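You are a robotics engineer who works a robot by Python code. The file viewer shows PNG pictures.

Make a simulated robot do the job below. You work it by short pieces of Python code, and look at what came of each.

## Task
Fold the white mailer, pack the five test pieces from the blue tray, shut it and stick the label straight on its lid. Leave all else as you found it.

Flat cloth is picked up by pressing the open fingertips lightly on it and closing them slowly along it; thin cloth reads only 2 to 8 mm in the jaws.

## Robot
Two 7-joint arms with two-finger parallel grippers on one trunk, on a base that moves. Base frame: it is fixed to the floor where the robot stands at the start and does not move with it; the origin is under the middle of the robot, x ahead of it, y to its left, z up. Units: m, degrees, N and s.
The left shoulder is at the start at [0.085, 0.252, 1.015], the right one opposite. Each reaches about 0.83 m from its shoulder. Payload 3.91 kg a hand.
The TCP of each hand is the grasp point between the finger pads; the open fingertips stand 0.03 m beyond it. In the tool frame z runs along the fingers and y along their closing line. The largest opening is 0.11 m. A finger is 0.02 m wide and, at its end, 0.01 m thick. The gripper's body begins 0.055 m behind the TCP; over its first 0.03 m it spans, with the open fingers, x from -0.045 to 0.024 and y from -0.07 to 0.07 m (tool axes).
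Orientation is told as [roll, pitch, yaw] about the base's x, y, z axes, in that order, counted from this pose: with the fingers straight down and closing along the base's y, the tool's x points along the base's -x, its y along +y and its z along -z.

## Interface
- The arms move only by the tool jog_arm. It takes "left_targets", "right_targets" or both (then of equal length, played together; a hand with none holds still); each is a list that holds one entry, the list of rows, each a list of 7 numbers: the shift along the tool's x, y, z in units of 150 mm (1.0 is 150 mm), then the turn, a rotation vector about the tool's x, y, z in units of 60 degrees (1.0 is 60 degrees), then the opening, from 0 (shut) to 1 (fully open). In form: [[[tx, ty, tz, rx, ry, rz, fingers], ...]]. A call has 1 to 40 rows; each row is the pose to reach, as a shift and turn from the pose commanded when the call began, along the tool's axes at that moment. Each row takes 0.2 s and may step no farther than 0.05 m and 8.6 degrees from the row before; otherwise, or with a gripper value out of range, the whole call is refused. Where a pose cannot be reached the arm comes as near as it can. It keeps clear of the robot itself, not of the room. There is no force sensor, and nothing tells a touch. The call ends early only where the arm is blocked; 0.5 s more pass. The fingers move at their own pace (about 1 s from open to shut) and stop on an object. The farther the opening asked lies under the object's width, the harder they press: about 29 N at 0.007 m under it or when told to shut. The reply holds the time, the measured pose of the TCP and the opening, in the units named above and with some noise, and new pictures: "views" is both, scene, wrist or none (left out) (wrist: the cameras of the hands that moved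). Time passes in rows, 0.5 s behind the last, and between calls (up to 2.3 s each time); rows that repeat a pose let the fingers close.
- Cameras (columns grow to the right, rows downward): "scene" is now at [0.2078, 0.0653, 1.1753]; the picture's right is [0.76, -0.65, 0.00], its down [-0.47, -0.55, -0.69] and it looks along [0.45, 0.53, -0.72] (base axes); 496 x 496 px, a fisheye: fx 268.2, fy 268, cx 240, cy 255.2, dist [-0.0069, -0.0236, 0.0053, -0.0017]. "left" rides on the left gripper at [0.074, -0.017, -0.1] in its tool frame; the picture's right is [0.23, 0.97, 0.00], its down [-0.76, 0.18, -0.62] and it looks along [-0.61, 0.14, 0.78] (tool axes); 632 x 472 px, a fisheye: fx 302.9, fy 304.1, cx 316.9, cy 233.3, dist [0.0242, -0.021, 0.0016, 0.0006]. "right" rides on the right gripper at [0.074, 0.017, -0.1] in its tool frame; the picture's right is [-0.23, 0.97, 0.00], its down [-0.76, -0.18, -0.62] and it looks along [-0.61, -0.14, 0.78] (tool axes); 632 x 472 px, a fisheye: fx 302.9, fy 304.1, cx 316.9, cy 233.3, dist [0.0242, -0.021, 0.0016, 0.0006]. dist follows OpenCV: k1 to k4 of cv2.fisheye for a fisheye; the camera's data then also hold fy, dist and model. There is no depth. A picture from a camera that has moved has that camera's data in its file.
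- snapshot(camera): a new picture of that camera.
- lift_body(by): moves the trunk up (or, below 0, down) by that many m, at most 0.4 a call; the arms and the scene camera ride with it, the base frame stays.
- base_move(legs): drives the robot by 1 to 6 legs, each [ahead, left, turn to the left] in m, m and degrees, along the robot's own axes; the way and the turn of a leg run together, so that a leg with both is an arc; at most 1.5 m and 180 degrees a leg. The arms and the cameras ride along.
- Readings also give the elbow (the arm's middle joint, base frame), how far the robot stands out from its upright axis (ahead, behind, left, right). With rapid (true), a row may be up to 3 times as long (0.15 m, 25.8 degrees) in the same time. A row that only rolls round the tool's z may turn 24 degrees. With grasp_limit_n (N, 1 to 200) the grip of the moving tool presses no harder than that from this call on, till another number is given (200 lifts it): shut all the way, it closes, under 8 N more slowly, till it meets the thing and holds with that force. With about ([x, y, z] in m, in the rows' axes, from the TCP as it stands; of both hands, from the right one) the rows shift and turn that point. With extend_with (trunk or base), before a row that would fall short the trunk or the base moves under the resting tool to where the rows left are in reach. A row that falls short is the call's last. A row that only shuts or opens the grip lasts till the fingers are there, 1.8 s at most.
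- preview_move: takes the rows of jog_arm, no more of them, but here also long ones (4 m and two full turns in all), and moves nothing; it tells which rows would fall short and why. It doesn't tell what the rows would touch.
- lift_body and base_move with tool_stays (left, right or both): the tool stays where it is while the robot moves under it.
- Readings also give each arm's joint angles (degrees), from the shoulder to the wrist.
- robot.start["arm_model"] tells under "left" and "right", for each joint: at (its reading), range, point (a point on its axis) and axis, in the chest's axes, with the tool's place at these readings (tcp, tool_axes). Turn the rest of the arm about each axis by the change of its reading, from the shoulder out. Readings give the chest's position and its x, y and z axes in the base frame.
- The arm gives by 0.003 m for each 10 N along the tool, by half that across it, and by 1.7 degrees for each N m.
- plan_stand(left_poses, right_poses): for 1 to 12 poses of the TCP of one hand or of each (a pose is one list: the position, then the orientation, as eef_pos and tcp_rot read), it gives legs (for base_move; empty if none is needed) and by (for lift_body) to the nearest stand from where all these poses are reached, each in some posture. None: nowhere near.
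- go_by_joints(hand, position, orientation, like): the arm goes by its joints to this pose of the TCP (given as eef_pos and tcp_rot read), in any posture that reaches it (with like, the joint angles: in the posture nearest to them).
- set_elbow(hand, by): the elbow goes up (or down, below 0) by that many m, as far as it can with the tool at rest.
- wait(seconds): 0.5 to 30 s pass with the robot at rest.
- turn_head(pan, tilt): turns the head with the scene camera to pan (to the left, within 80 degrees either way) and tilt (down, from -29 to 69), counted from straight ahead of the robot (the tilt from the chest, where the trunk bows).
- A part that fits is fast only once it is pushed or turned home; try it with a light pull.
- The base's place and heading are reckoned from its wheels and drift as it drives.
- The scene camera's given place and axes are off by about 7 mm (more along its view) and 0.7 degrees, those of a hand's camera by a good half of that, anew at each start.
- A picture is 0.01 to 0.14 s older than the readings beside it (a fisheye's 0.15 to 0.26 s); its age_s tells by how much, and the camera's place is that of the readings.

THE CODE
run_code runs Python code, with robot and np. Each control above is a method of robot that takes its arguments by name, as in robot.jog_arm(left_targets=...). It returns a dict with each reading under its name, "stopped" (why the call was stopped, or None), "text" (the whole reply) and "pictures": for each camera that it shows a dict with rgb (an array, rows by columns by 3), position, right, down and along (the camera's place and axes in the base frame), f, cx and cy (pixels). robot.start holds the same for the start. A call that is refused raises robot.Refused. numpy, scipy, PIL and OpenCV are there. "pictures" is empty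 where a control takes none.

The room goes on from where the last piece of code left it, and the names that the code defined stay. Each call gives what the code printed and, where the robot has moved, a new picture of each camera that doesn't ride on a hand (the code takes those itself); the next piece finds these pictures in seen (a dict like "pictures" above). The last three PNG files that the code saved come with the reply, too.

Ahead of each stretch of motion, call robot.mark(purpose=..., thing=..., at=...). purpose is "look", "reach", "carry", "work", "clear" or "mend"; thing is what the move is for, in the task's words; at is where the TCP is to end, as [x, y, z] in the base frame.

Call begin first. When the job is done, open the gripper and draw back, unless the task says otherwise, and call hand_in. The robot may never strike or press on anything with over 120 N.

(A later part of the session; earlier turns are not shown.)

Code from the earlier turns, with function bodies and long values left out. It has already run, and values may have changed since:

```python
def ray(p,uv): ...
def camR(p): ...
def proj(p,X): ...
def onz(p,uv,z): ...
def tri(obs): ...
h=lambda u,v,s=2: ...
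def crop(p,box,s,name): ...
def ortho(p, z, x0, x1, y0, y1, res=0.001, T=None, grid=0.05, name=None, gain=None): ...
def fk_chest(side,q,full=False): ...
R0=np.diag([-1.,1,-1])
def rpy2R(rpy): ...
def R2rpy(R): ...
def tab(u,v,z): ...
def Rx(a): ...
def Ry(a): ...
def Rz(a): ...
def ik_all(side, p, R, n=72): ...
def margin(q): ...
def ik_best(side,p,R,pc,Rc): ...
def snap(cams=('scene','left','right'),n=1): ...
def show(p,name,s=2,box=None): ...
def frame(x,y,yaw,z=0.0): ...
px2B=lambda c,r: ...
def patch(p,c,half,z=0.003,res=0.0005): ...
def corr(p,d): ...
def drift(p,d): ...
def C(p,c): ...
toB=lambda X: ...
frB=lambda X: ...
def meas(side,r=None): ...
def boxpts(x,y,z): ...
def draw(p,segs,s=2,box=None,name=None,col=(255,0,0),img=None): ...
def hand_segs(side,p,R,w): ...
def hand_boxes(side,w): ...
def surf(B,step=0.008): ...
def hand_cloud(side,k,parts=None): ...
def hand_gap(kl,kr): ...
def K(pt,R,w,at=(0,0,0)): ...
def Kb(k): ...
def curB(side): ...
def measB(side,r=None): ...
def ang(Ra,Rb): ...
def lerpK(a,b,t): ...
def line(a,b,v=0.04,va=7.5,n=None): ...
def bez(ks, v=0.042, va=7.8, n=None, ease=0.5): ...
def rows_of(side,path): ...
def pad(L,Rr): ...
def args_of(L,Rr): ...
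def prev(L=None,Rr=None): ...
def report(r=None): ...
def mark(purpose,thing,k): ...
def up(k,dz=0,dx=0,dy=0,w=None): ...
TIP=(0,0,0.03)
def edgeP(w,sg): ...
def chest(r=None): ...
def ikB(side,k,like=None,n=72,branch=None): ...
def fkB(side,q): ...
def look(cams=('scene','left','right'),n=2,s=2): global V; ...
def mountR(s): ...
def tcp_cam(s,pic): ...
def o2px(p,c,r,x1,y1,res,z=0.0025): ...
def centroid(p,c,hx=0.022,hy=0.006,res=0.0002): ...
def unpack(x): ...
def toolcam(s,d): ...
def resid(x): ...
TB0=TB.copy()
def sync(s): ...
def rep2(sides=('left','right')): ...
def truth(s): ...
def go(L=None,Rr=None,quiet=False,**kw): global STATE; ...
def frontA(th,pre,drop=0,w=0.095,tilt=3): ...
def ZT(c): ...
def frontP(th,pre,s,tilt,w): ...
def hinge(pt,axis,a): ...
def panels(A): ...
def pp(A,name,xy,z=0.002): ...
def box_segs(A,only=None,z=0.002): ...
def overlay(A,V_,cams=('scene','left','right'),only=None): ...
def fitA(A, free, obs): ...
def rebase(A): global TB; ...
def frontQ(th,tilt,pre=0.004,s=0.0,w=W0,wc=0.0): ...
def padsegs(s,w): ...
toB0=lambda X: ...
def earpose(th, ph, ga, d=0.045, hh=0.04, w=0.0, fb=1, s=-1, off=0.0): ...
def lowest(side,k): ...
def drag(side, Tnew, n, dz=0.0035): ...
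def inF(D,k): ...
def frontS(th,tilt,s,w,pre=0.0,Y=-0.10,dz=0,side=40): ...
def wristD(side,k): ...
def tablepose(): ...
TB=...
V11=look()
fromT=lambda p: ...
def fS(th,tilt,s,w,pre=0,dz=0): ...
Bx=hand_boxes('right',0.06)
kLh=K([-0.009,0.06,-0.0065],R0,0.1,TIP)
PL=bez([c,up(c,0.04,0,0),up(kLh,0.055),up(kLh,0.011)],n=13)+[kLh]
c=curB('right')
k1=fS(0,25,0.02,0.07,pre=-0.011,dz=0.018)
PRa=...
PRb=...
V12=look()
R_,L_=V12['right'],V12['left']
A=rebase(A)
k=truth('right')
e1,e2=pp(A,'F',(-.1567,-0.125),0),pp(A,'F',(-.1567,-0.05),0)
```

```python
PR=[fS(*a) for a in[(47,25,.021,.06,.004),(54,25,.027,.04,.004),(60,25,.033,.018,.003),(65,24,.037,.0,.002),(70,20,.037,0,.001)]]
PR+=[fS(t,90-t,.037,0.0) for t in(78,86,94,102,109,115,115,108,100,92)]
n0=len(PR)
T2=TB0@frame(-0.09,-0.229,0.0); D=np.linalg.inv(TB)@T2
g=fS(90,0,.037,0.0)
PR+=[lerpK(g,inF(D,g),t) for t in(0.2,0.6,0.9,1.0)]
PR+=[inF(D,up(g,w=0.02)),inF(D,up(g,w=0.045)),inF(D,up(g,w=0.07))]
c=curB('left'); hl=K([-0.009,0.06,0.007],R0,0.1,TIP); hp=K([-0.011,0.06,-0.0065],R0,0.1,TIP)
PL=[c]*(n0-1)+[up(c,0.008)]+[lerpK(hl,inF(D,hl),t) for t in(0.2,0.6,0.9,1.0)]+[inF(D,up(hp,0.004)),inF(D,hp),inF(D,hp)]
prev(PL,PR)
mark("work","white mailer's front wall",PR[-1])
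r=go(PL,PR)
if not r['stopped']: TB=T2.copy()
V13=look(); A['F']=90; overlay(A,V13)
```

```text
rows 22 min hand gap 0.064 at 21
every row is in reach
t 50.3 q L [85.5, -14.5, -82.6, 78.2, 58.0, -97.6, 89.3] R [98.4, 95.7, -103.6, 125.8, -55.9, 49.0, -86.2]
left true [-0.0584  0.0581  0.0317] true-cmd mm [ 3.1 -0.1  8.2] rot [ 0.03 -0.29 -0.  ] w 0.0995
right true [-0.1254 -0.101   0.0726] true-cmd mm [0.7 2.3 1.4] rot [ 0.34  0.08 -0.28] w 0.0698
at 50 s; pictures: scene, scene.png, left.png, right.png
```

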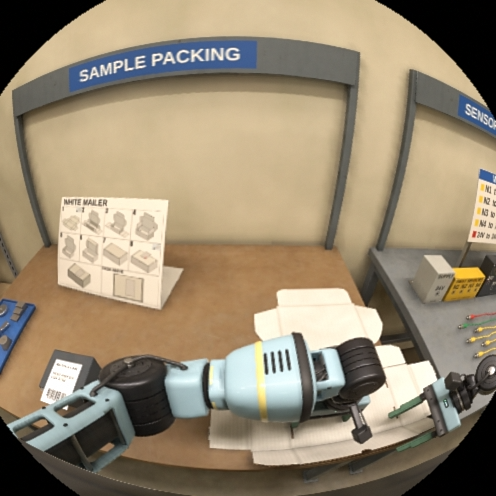

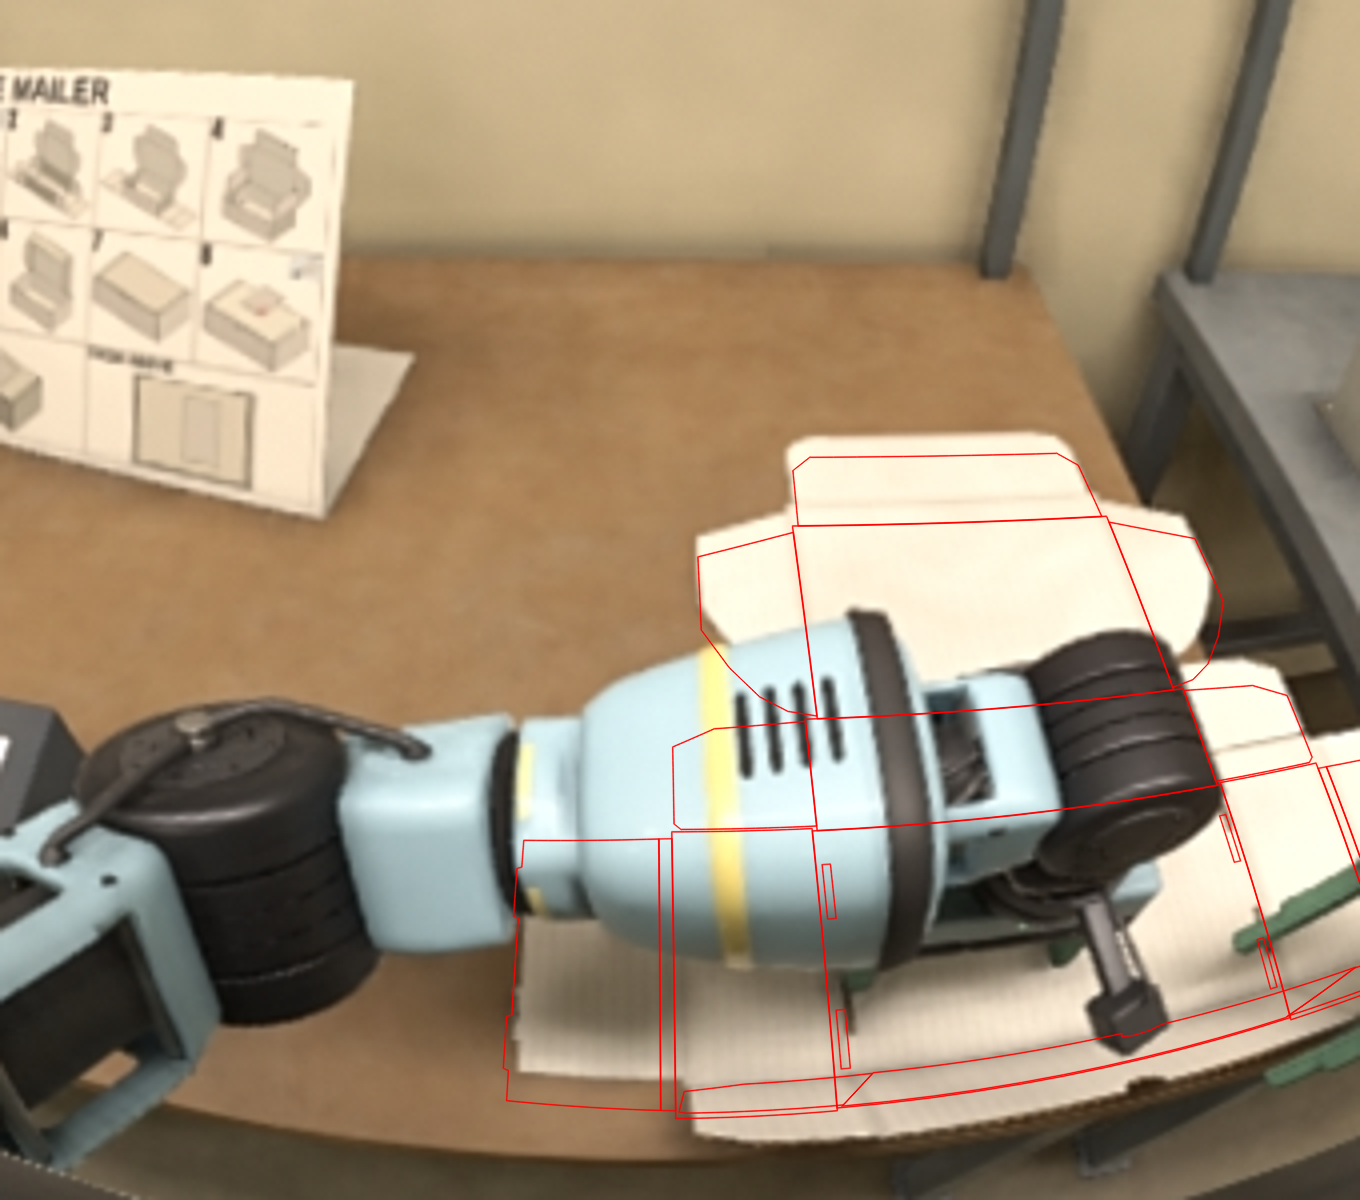

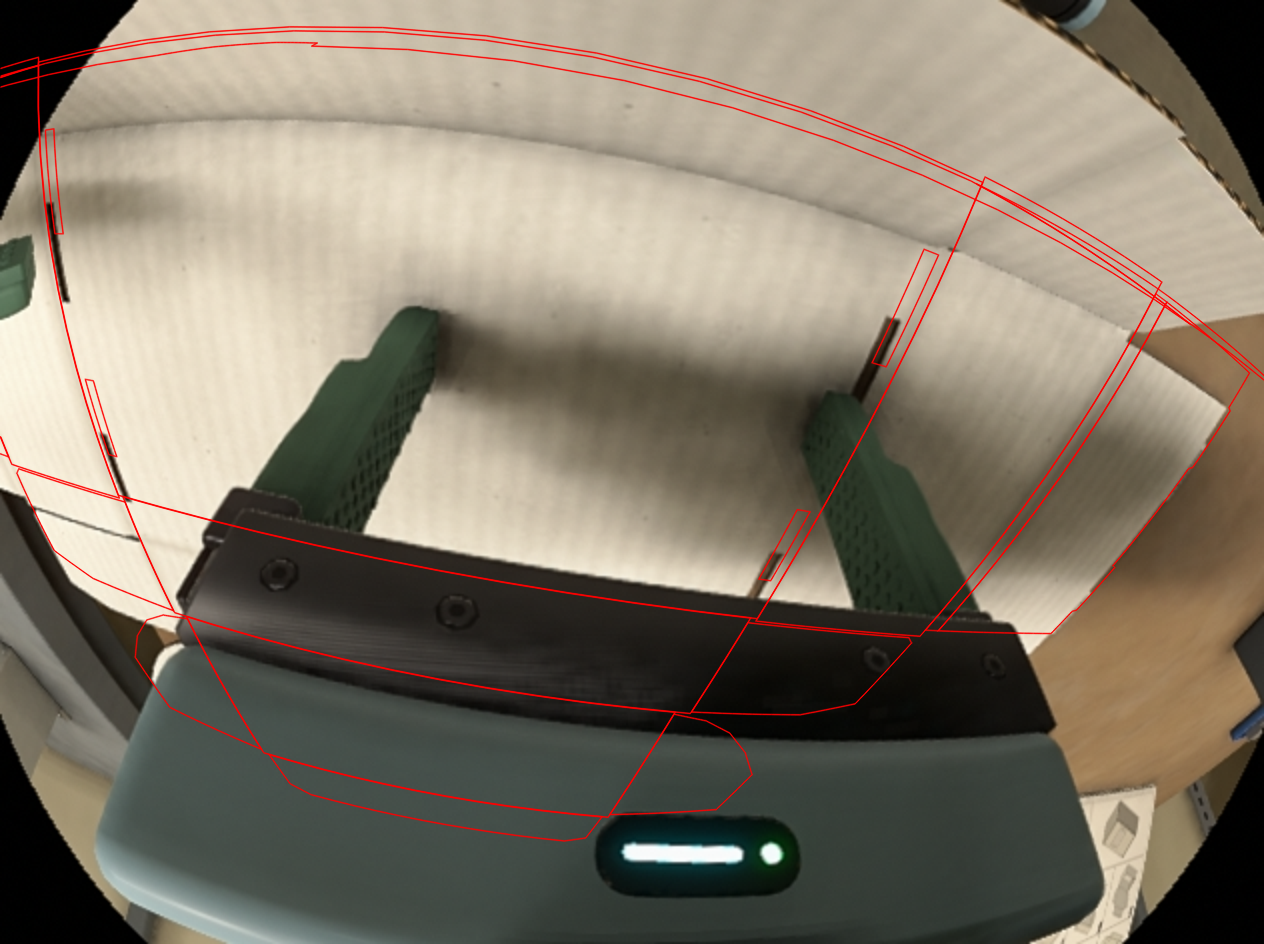

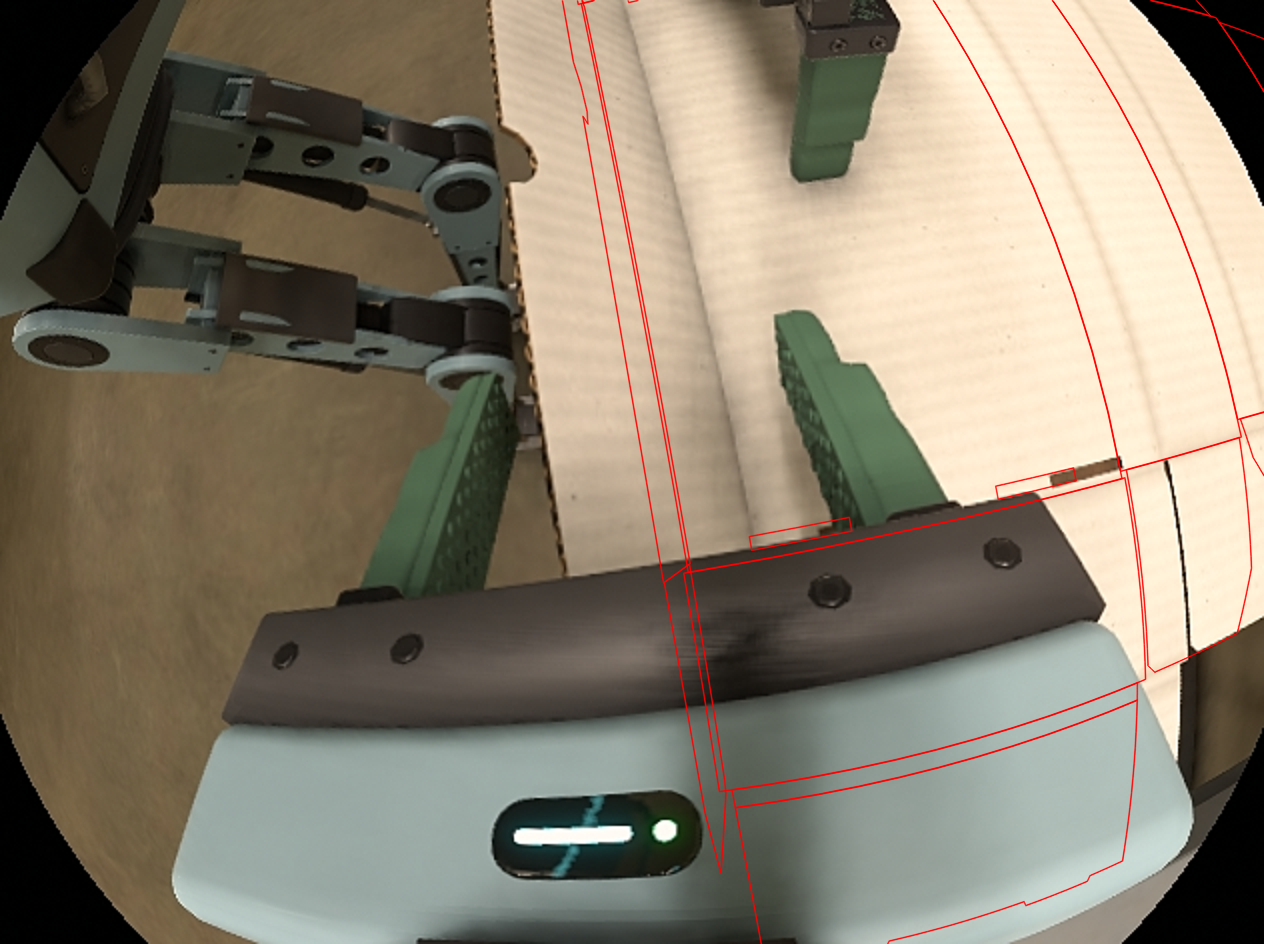

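```python
R_,L_=V13['right'],V13['left']; A['F']=55
A=fitA(A,['x','y','yaw','F'],[(R_,'base',(.0433,-.1222),h(1087,471)),(R_,'base',(.0835,-.126),h(1167,462)),(R_,'F',(-.1567,-.0105),h(508,182)),(R_,'F',(-.1567,.0105),h(500,126)),
  (L_,'base',(-.0600,.1222),h(894,319)),(L_,'base',(.0267,.1222),h(777,555)),(L_,'base',(.0433,-.1222),h(116,467)),(L_,'base',(-.0433,-.1222),h(58,252)),(L_,'F',(-.1567,.1253),h(1180,135))])
A=rebase(A); tablepose(); overlay(A,V13,('left','right')); rep2()
```

```text
{'x': 0.0215, 'y': -0.001, 'yaw': 0.479, 'F': 51.2114} res [ 0.1  0.6 -0.8 -0.4  0.5 -1.   1.6 -0.2 -0.2  1.1 -0.4 -0.4 -0.3 -0.1  0.4 -0.6  0.7 -1.4]
box in table frame [-0.0685 -0.23  ] 0.48
left true [-0.029   0.061   0.0317] true-cmd mm [ 3.1 -0.3  8.2] rot [ 0.02 -0.29 -0.  ] w 0.0995
right true [-0.1031 -0.0949  0.0726] true-cmd mm [0.8 2.3 1.4] rot [ 0.35  0.06 -0.28] w 0.0698
at 50 s; pictures: left.png, right.png
```

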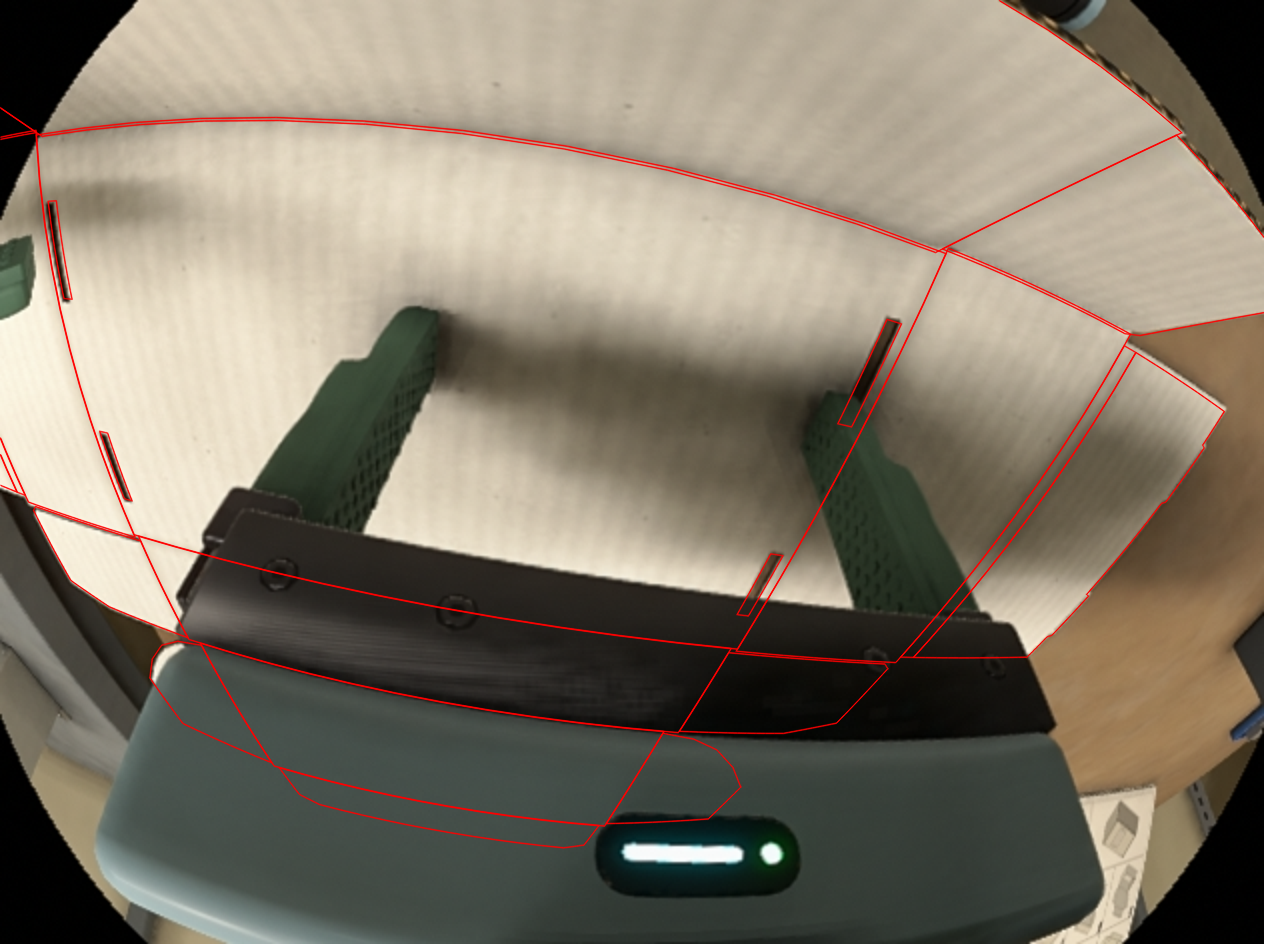

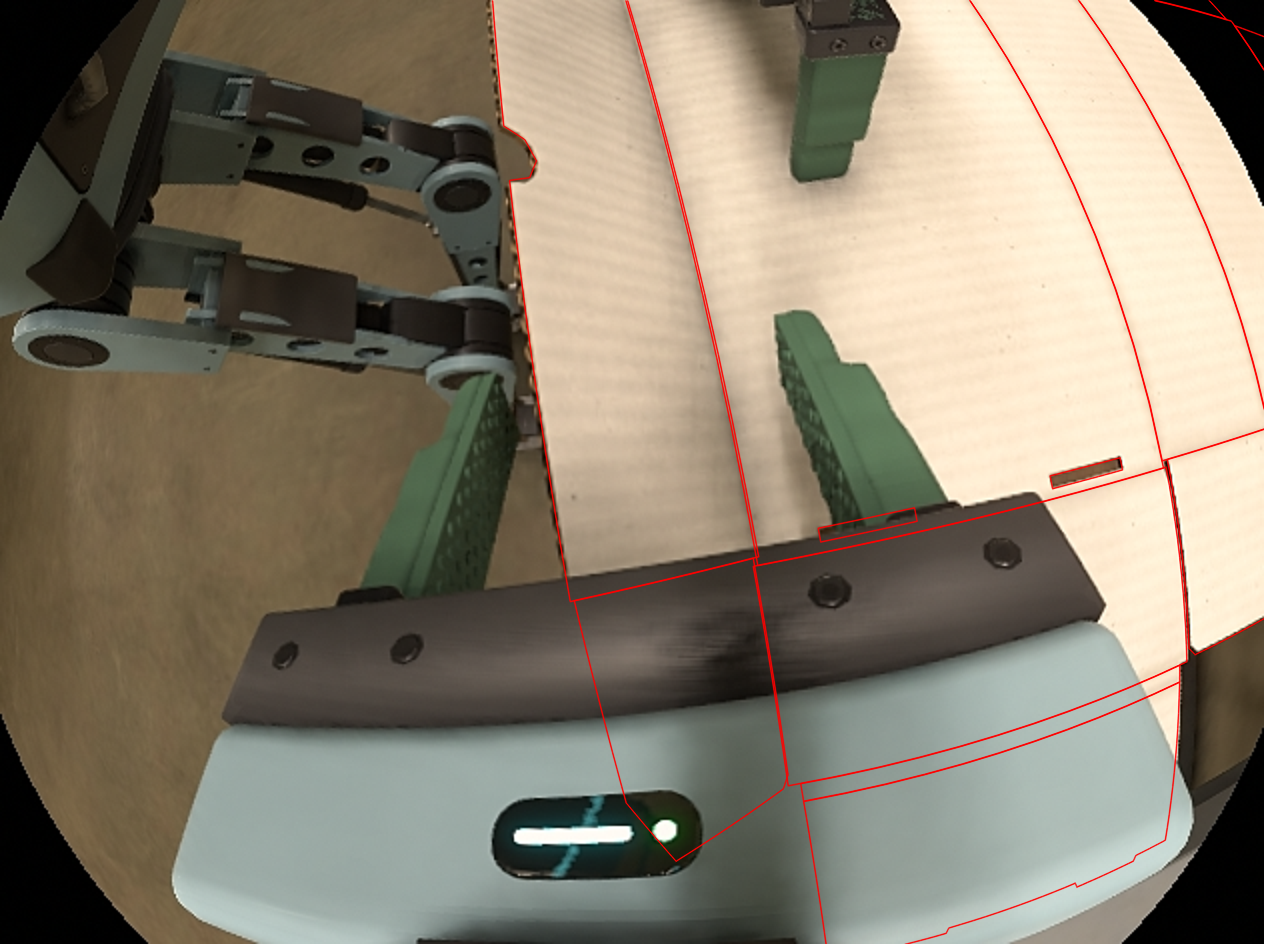

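```python
sync('right')
RS=Rx(45)@Rz(-90)@R0
def pushF(th,r=0.058,Y=-0.035,w=0.10,off=0.001):
    t=np.radians(th); ew=np.array([-np.cos(t),0,np.sin(t)]); no=np.array([-np.sin(t),0,-np.cos(t)])
    return K(np.array([-0.0815,Y,0.001])+r*ew+off*no,RS,w,(-0.009,-w/2,0.03))
def tipAt(X,Y,Z,w=0.10): return K([X,Y,Z],RS,w,(-0.009,-w/2,0.03))
c=curB('left'); hp=K([0.022,0.06,-0.008],R0,0.1,TIP)
PL=[up(c,0.013),up(hp,0.02,-0.03),up(hp,0.017,-0.003),up(hp,0.005),hp]
PR=[tipAt(-0.142,-0.075,0.044,0.08),tipAt(-0.142,-0.06,0.045,0.09),tipAt(-0.141,-0.045,0.046),tipAt(-0.138,-0.035,0.047),tipAt(-0.133,-0.035,0.048),
    tipAt(-0.12,-0.035,0.05),tipAt(-0.105,-0.035,0.053),tipAt(-0.091,-0.035,0.056)]+[pushF(t) for t in(97,110,123,135,145,152,152,138,120,100)]+[tipAt(-0.095,-0.035,0.057),tipAt(-0.116,-0.045,0.056)]
prev(PL,PR)
mark("work","white mailer's front wall",pushF(152))
r=go(PL,PR); V14=look(); A['F']=85; overlay(A,V14)
```

```text
rows 20 min hand gap 0.013 at 8
every row is in reach
t 55.3 q L [88.0, -16.3, -79.6, 66.8, 58.4, -95.2, 80.4] R [101.4, 88.0, -101.7, 124.9, -58.5, 48.5, -77.1]
left true [0.0245 0.0596 0.0311] true-cmd mm [ 2.5 -0.4  9.1] rot [-0.08  0.02  0.2 ] w 0.0993
right true [-0.0656 -0.0629  0.0838] true-cmd mm [ 0.4 -3.   0.2] rot [-0.06  0.    0.14] w 0.0998
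at 55 s; pictures: scene, scene.png, left.png, right.png
```

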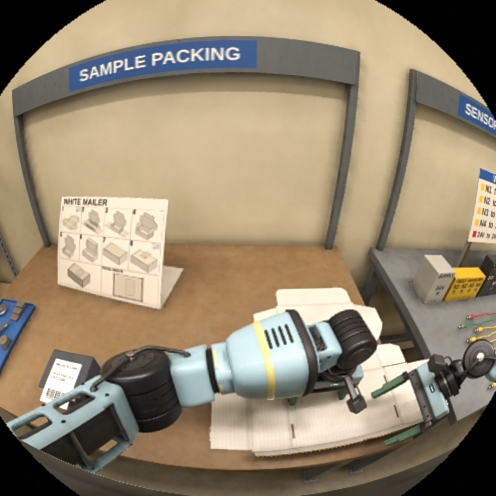

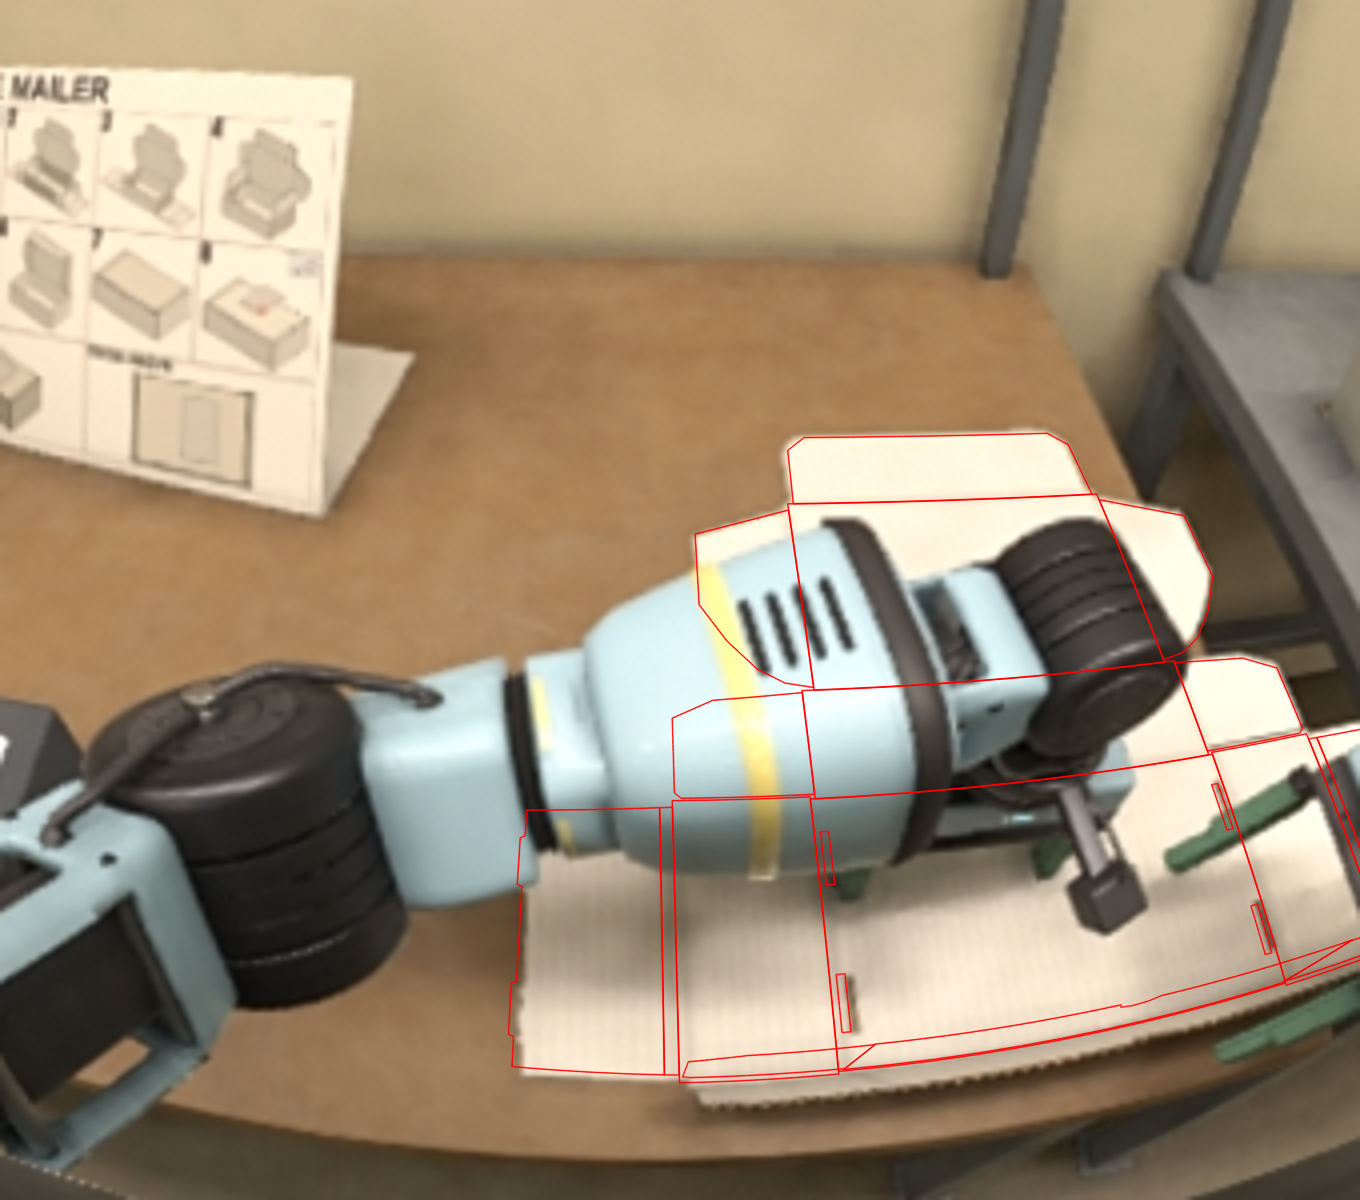

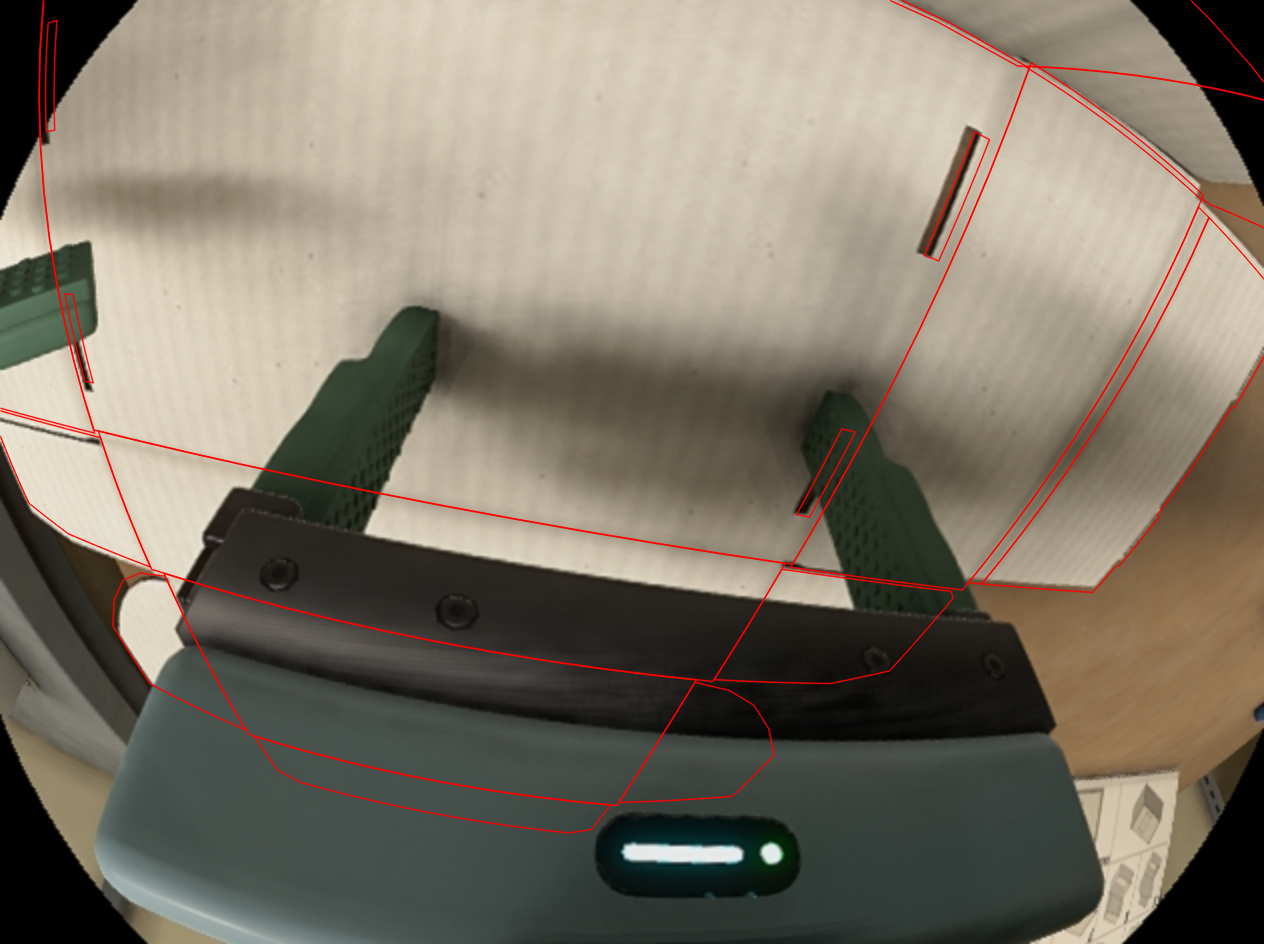

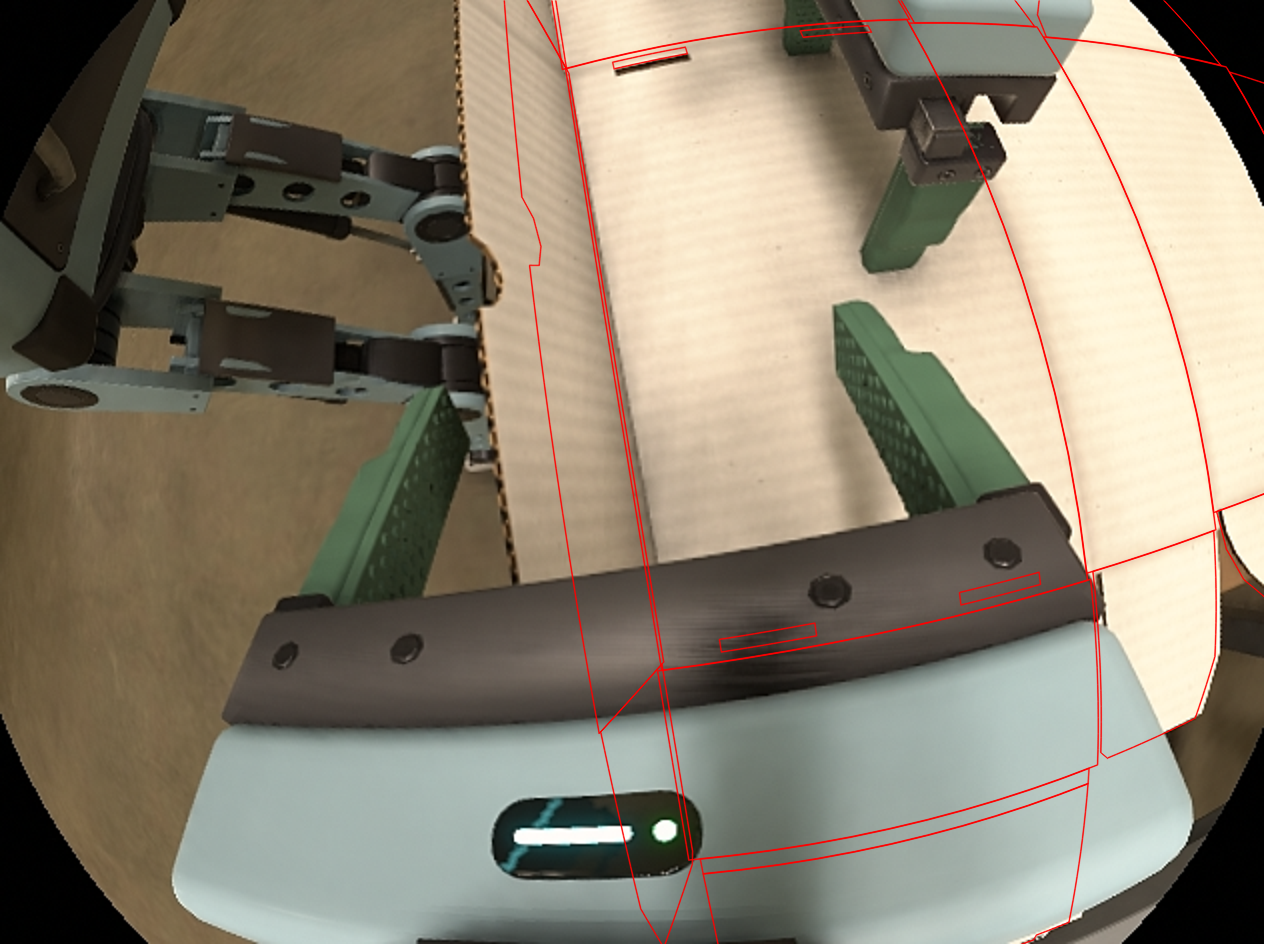

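```python
R_,L_=V14['right'],V14['left']; A['F']=70
A=fitA(A,['x','y','yaw','F'],[(R_,'base',(-.0433,.1222),h(652,63)),(R_,'base',(.0835,-.126),h(1099,574)),(R_,'F',(-.1567,-.0105),h(481,308)),(R_,'F',(-.1567,.0105),h(472,238)),
  (L_,'base',(-.0433,.1222),h(950,192)),(L_,'base',(.06,.1222),h(802,514)),(L_,'base',(.06,-.1222),h(90,390)),(L_,'base',(.0835,-.126),h(99,442))])
A=rebase(A); tablepose()
Vn=snap(('right',))['right']; print(np.abs(Vn['rgb'].astype(int)-V14['right']['rgb']).mean())
show(Vn,'a.png',5,(210,90,350,300))
```

```text
{'x': 0.002, 'y': -0.0029, 'yaw': 1.2235, 'F': 70.7027} res [-1.2 -0.   0.6 -0.4 -1.5 -2.4 -0.5 -1.4 -2.4 -1.4 -1.7 -0.4 -0.5  1.1  0.3  1.1]
box in table frame [-0.0665 -0.2328] 1.7
4.666918088035471
at 55 s; pictures: a.png
```

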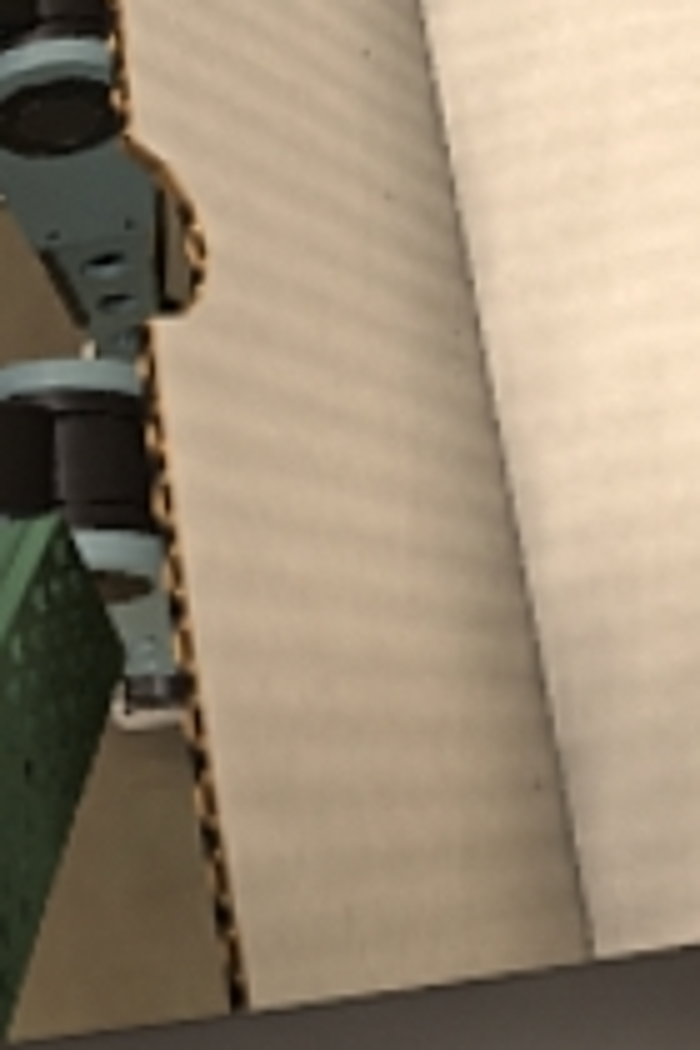

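```python
sync('right')
c=curB('right')
PR=[tipAt(-0.102,-0.04,0.056)]+[pushF(t,Y=-0.04) for t in(92,112,131,148,161,169,169,150,128)]+[tipAt(-0.068,-0.05,0.066),tipAt(-0.066,-0.07,0.088)]
def earK(th,ph,ga=20,u=0.017,hh=0.044,w=0.0,off=0.0,fb=1,s=-1): return earpose(th,ph,ga,d=u+0.028,hh=hh,w=w,fb=fb,s=s,off=off)
kE=earK(0,55,20,u=0.045,w=0.06,off=-0.048)
e=PR[-1]; T=bez([e,(e[0]+[0.06,-0.08,0.03],lerpK(e,kE,0.3)[1],0.08),(kE[0]+[-0.02,-0.01,0.07],lerpK(e,kE,0.7)[1],0.06),kE])
print(len(T),[round(wristD('right',k),3) for k in T]); print([min(lowest('right',k).values()) for k in T])
sweep=[(0,55),(30,42),(60,22),(80,4),(100,-12),(120,-26),(145,-36),(166,-42)]
phs=lambda t:float(np.interp(t,*zip(*sweep)))
SW=[earK(t,phs(t)) for t in(0,15,30,45,60,75,90,105,120,135,150,166)]
for k in SW: print(round(wristD('right',k),3),ikB('right',k,branch=1),lowest('right',k))
prev(None,PR+T)
print(robot.preview_move(**args_of(None,PR+T[1::2]+[kE]+SW))['text'])
```

```text
14 [np.float64(0.416), np.float64(0.436), np.float64(0.456), np.float64(0.476), np.float64(0.495), np.float64(0.514), np.float64(0.533), np.float64(0.551), np.float64(0.568), np.float64(0.585), np.float64(0.602), np.float64(0.617), np.float64(0.629), np.float64(0.635)]
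[0.088, 0.086, 0.083, 0.079, 0.073, 0.067, 0.059, 0.051, 0.042, 0.031, 0.019, 0.004, -0.009, -0.016]
0.609 (27, array([ 110.,   43., -118.,   48.,  -38.,   88.,  -15.]), array([-0.09, -0.22,  0.31])) {'f+tip': 0.006, 'f-tip': 0.012, 'body': 0.033, 'wrist': 0.116, 'cam': 0.063}
0.575 (38, array([ 108.,   55., -109.,   64.,  -42.,   76.,  -21.]), array([-0.14, -0.27,  0.31])) {'f+tip': 0.015, 'f-tip': 0.022, 'body': 0.042, 'wrist': 0.132, 'cam': 0.09}
0.551 (46, array([ 98.,  64., -94.,  73., -44.,  69., -32.]), array([-0.19, -0.3 ,  0.3 ])) {'f+tip': 0.018, 'f-tip': 0.025, 'body': 0.031, 'wrist': 0.116, 'cam': 0.112}
0.55 (49, array([ 95.,  67., -95.,  73., -31.,  66., -56.]), array([-0.2 , -0.31,  0.29])) {'f+tip': 0.02, 'f-tip': 0.026, 'body': 0.016, 'wrist': 0.088, 'cam': 0.124}
0.561 (46, array([ 92.,  66., -96.,  69., -21.,  69., -81.]), array([-0.21, -0.31,  0.28])) {'f+tip': 0.021, 'f-tip': 0.026, 'body': 0.007, 'wrist': 0.065, 'cam': 0.128}
0.588 (34, array([  95.,   60., -105.,   58.,  -10.,   81., -106.]), array([-0.18, -0.29,  0.28])) {'f+tip': 0.023, 'f-tip': 0.025, 'body': 0.007, 'wrist': 0.05, 'cam': 0.128}
0.605 (25, array([ 101.,   54., -120.,   50.,   -2.,   90., -129.]), array([-0.15, -0.27,  0.28])) {'f+tip': 0.025, 'f-tip': 0.025, 'body': 0.022, 'wrist': 0.055, 'cam': 0.136}
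0.606 (23, array([ 103.,   53., -119.,   50.,   -8.,   92., -145.]), array([-0.14, -0.27,  0.29])) {'f+tip': 0.026, 'f-tip': 0.023, 'body': 0.011, 'wrist': 0.056, 'cam': 0.146}
0.591 (23, array([  87.,   58.,  -81.,   57.,  -38.,   92., -147.]), array([-0.17, -0.28,  0.26])) {'f+tip': 0.027, 'f-tip': 0.022, 'body': 0.012, 'wrist': 0.072, 'cam': 0.15}
0.561 (23, array([  64.,   58.,  -42.,   69.,  -60.,   92., -149.]), array([-0.21, -0.29,  0.21])) {'f+tip': 0.026, 'f-tip': 0.02, 'body': 0.016, 'wrist': 0.088, 'cam': 0.147}
0.525 (18, array([  45.,   50.,   -9.,   81.,  -81.,   96., -154.]), array([-0.25, -0.26,  0.16])) {'f+tip': 0.024, 'f-tip': 0.017, 'body': 0.022, 'wrist': 0.104, 'cam': 0.134}
0.487 (25, array([-35., 122.,   9.,  92.,   8.,  43., 142.]), array([-0.18, -0.29,  0.41])) {'f+tip': 0.02, 'f-tip': 0.013, 'body': 0.028, 'wrist': 0.113, 'cam': 0.106}
rows 26 min hand gap 0.019 at 1
every row is in reach
every row is in reach
at 55 s; pictures: scene
```

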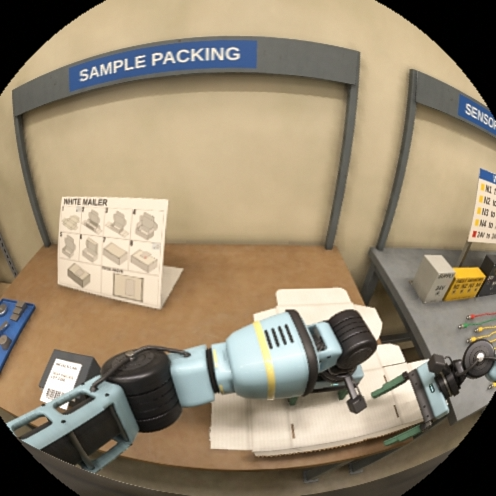

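```python
kE=earK(0,55,12,u=0.043,w=0.06,off=-0.048)
T=bez([e,(e[0]+[0.06,-0.08,0.03],lerpK(e,kE,0.3)[1],0.08),(kE[0]+[-0.02,-0.01,0.07],lerpK(e,kE,0.7)[1],0.06),kE])
print(round(wristD('right',kE),3))
mark("work","white mailer's front wall",pushF(169,Y=-0.04))
r=go(None,PR)
if not r['stopped']:
    V15=look(); 
    mark("reach","white mailer's back wall",kE)
    r=go(None,T); V16=look(); A['F']=80; overlay(A,V16)
```

```text
0.614
t 58.2 q L [88.3, -16.3, -80.4, 66.6, 59.1, -94.5, 80.7] R [106.1, 83.5, -98.9, 114.1, -52.2, 57.8, -80.4]
left true [0.0241 0.0614 0.0311] true-cmd mm [ 2.7 -1.   9.1] rot [-0.09 -0.09  0.28] w 0.0994
right true [-0.0182 -0.0852  0.1124] true-cmd mm [-2.2 -0.4 -3.2] rot [-0.17 -0.08  0.04] w 0.0998
t 61.4 q L [88.7, -16.2, -80.2, 66.9, 59.2, -94.8, 80.9] R [105.3, 49.4, -107.4, 47.8, -44.7, 85.7, -17.0]
left true [0.0241 0.0614 0.0311] true-cmd mm [ 2.8 -1.   9.1] rot [-0.09 -0.11  0.27] w 0.0994
right true [ 0.1244 -0.2026  0.0306] true-cmd mm [-1.1  2.8 -1. ] rot [ 0.11  0.14 -0.14] w 0.0607
at 61 s; pictures: scene, scene.png, left.png, right.png
```

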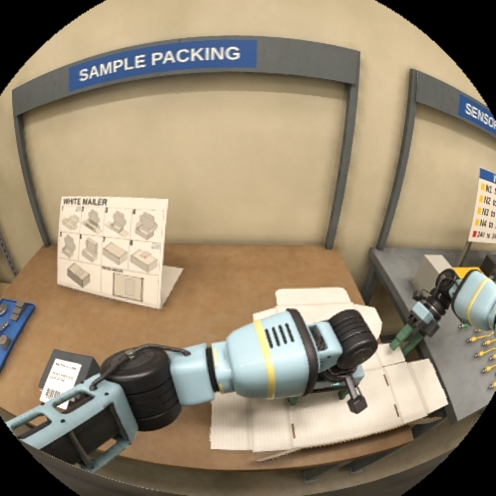

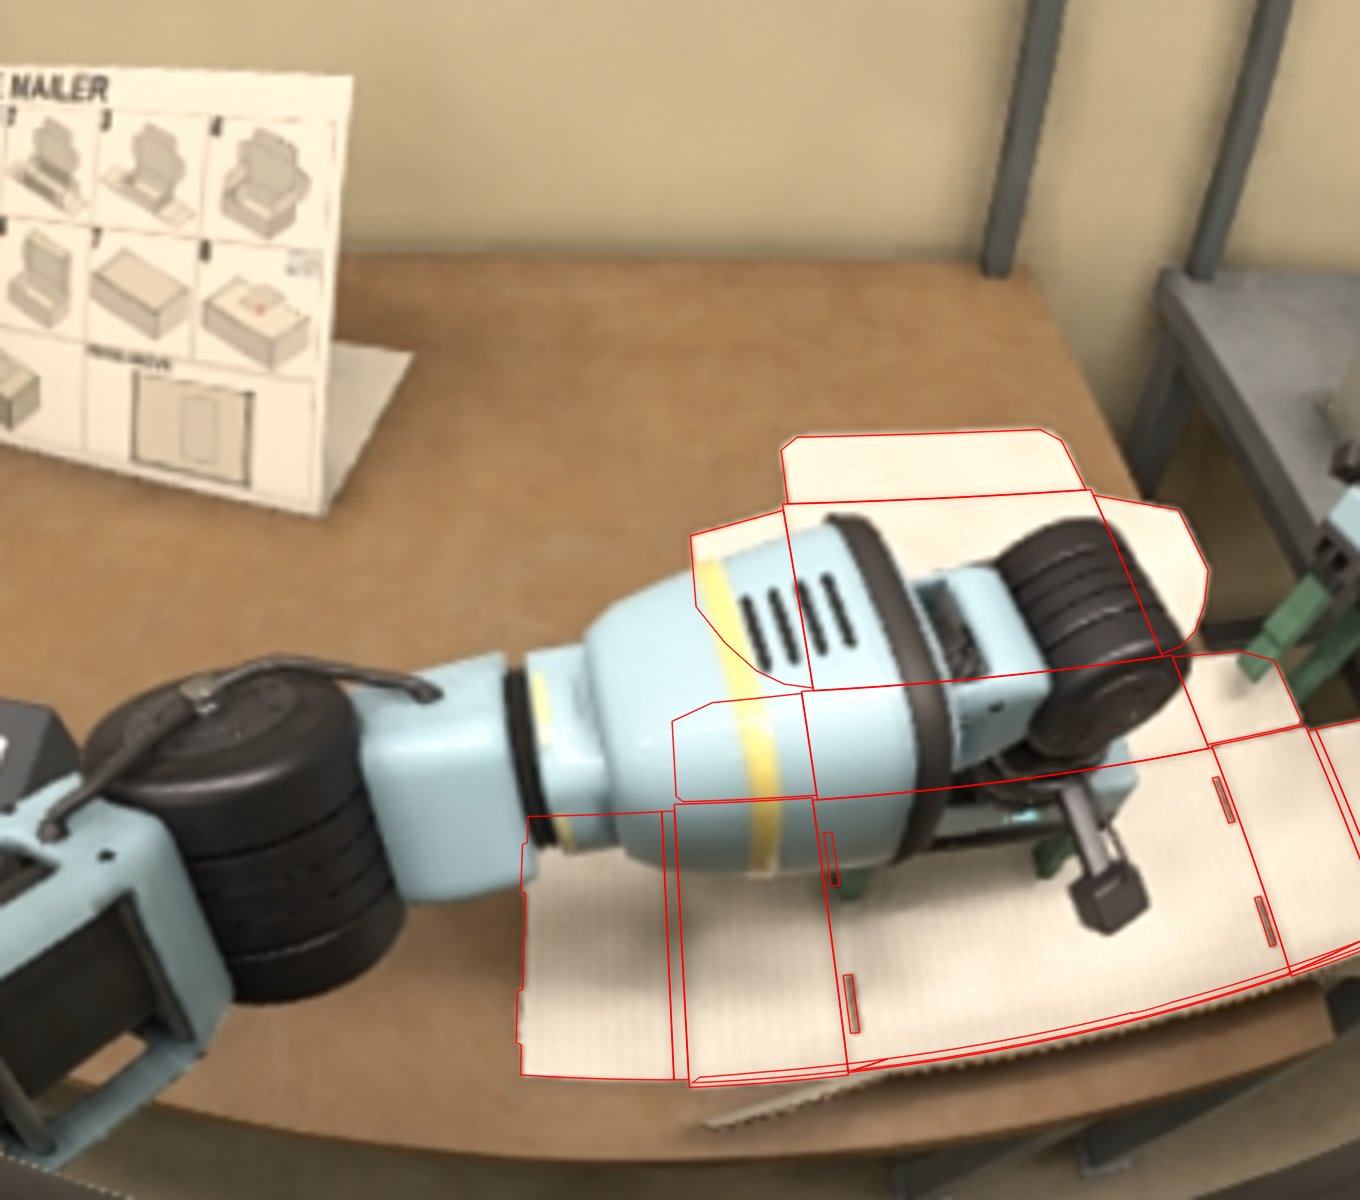

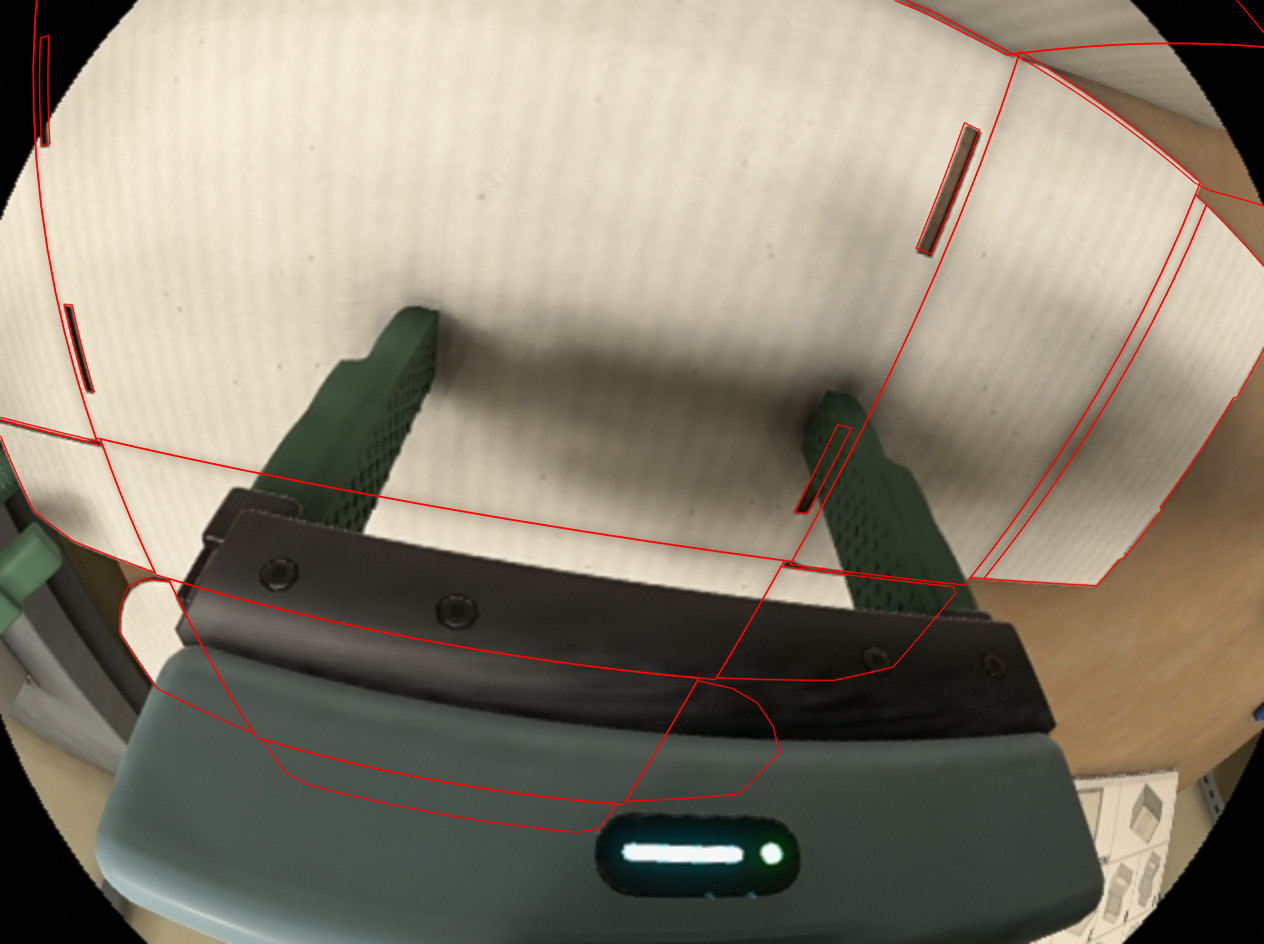

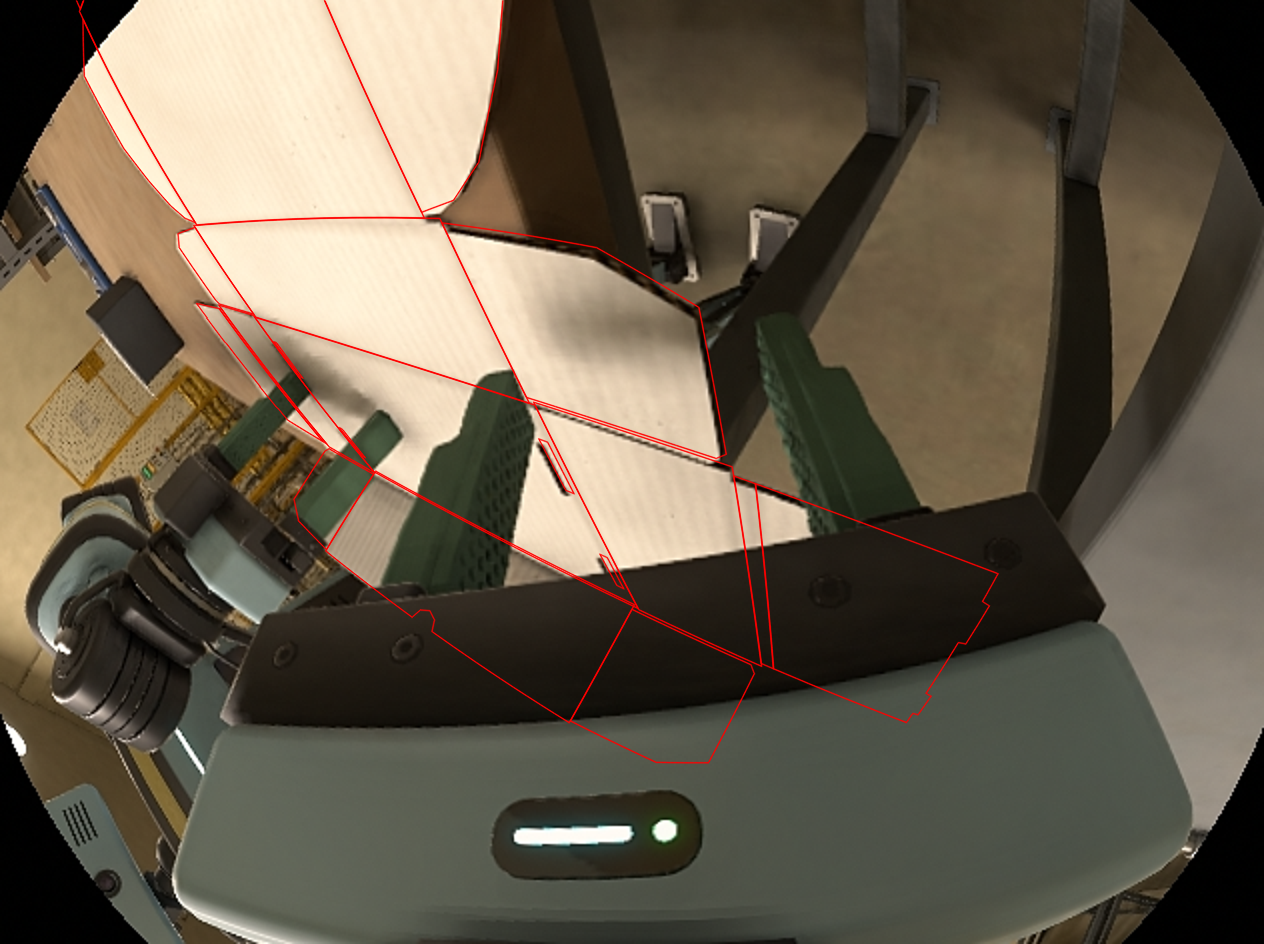

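```python
A['F']=75; A['eFL']=-15; A['eFR']=-15
draw(V15['right'],box_segs(A),2,None,'a.png'); draw(V16['scene'],box_segs(A),6,(230,370,470,480),'b.png')
```

```text
at 61 s; pictures: a.png, b.png
```

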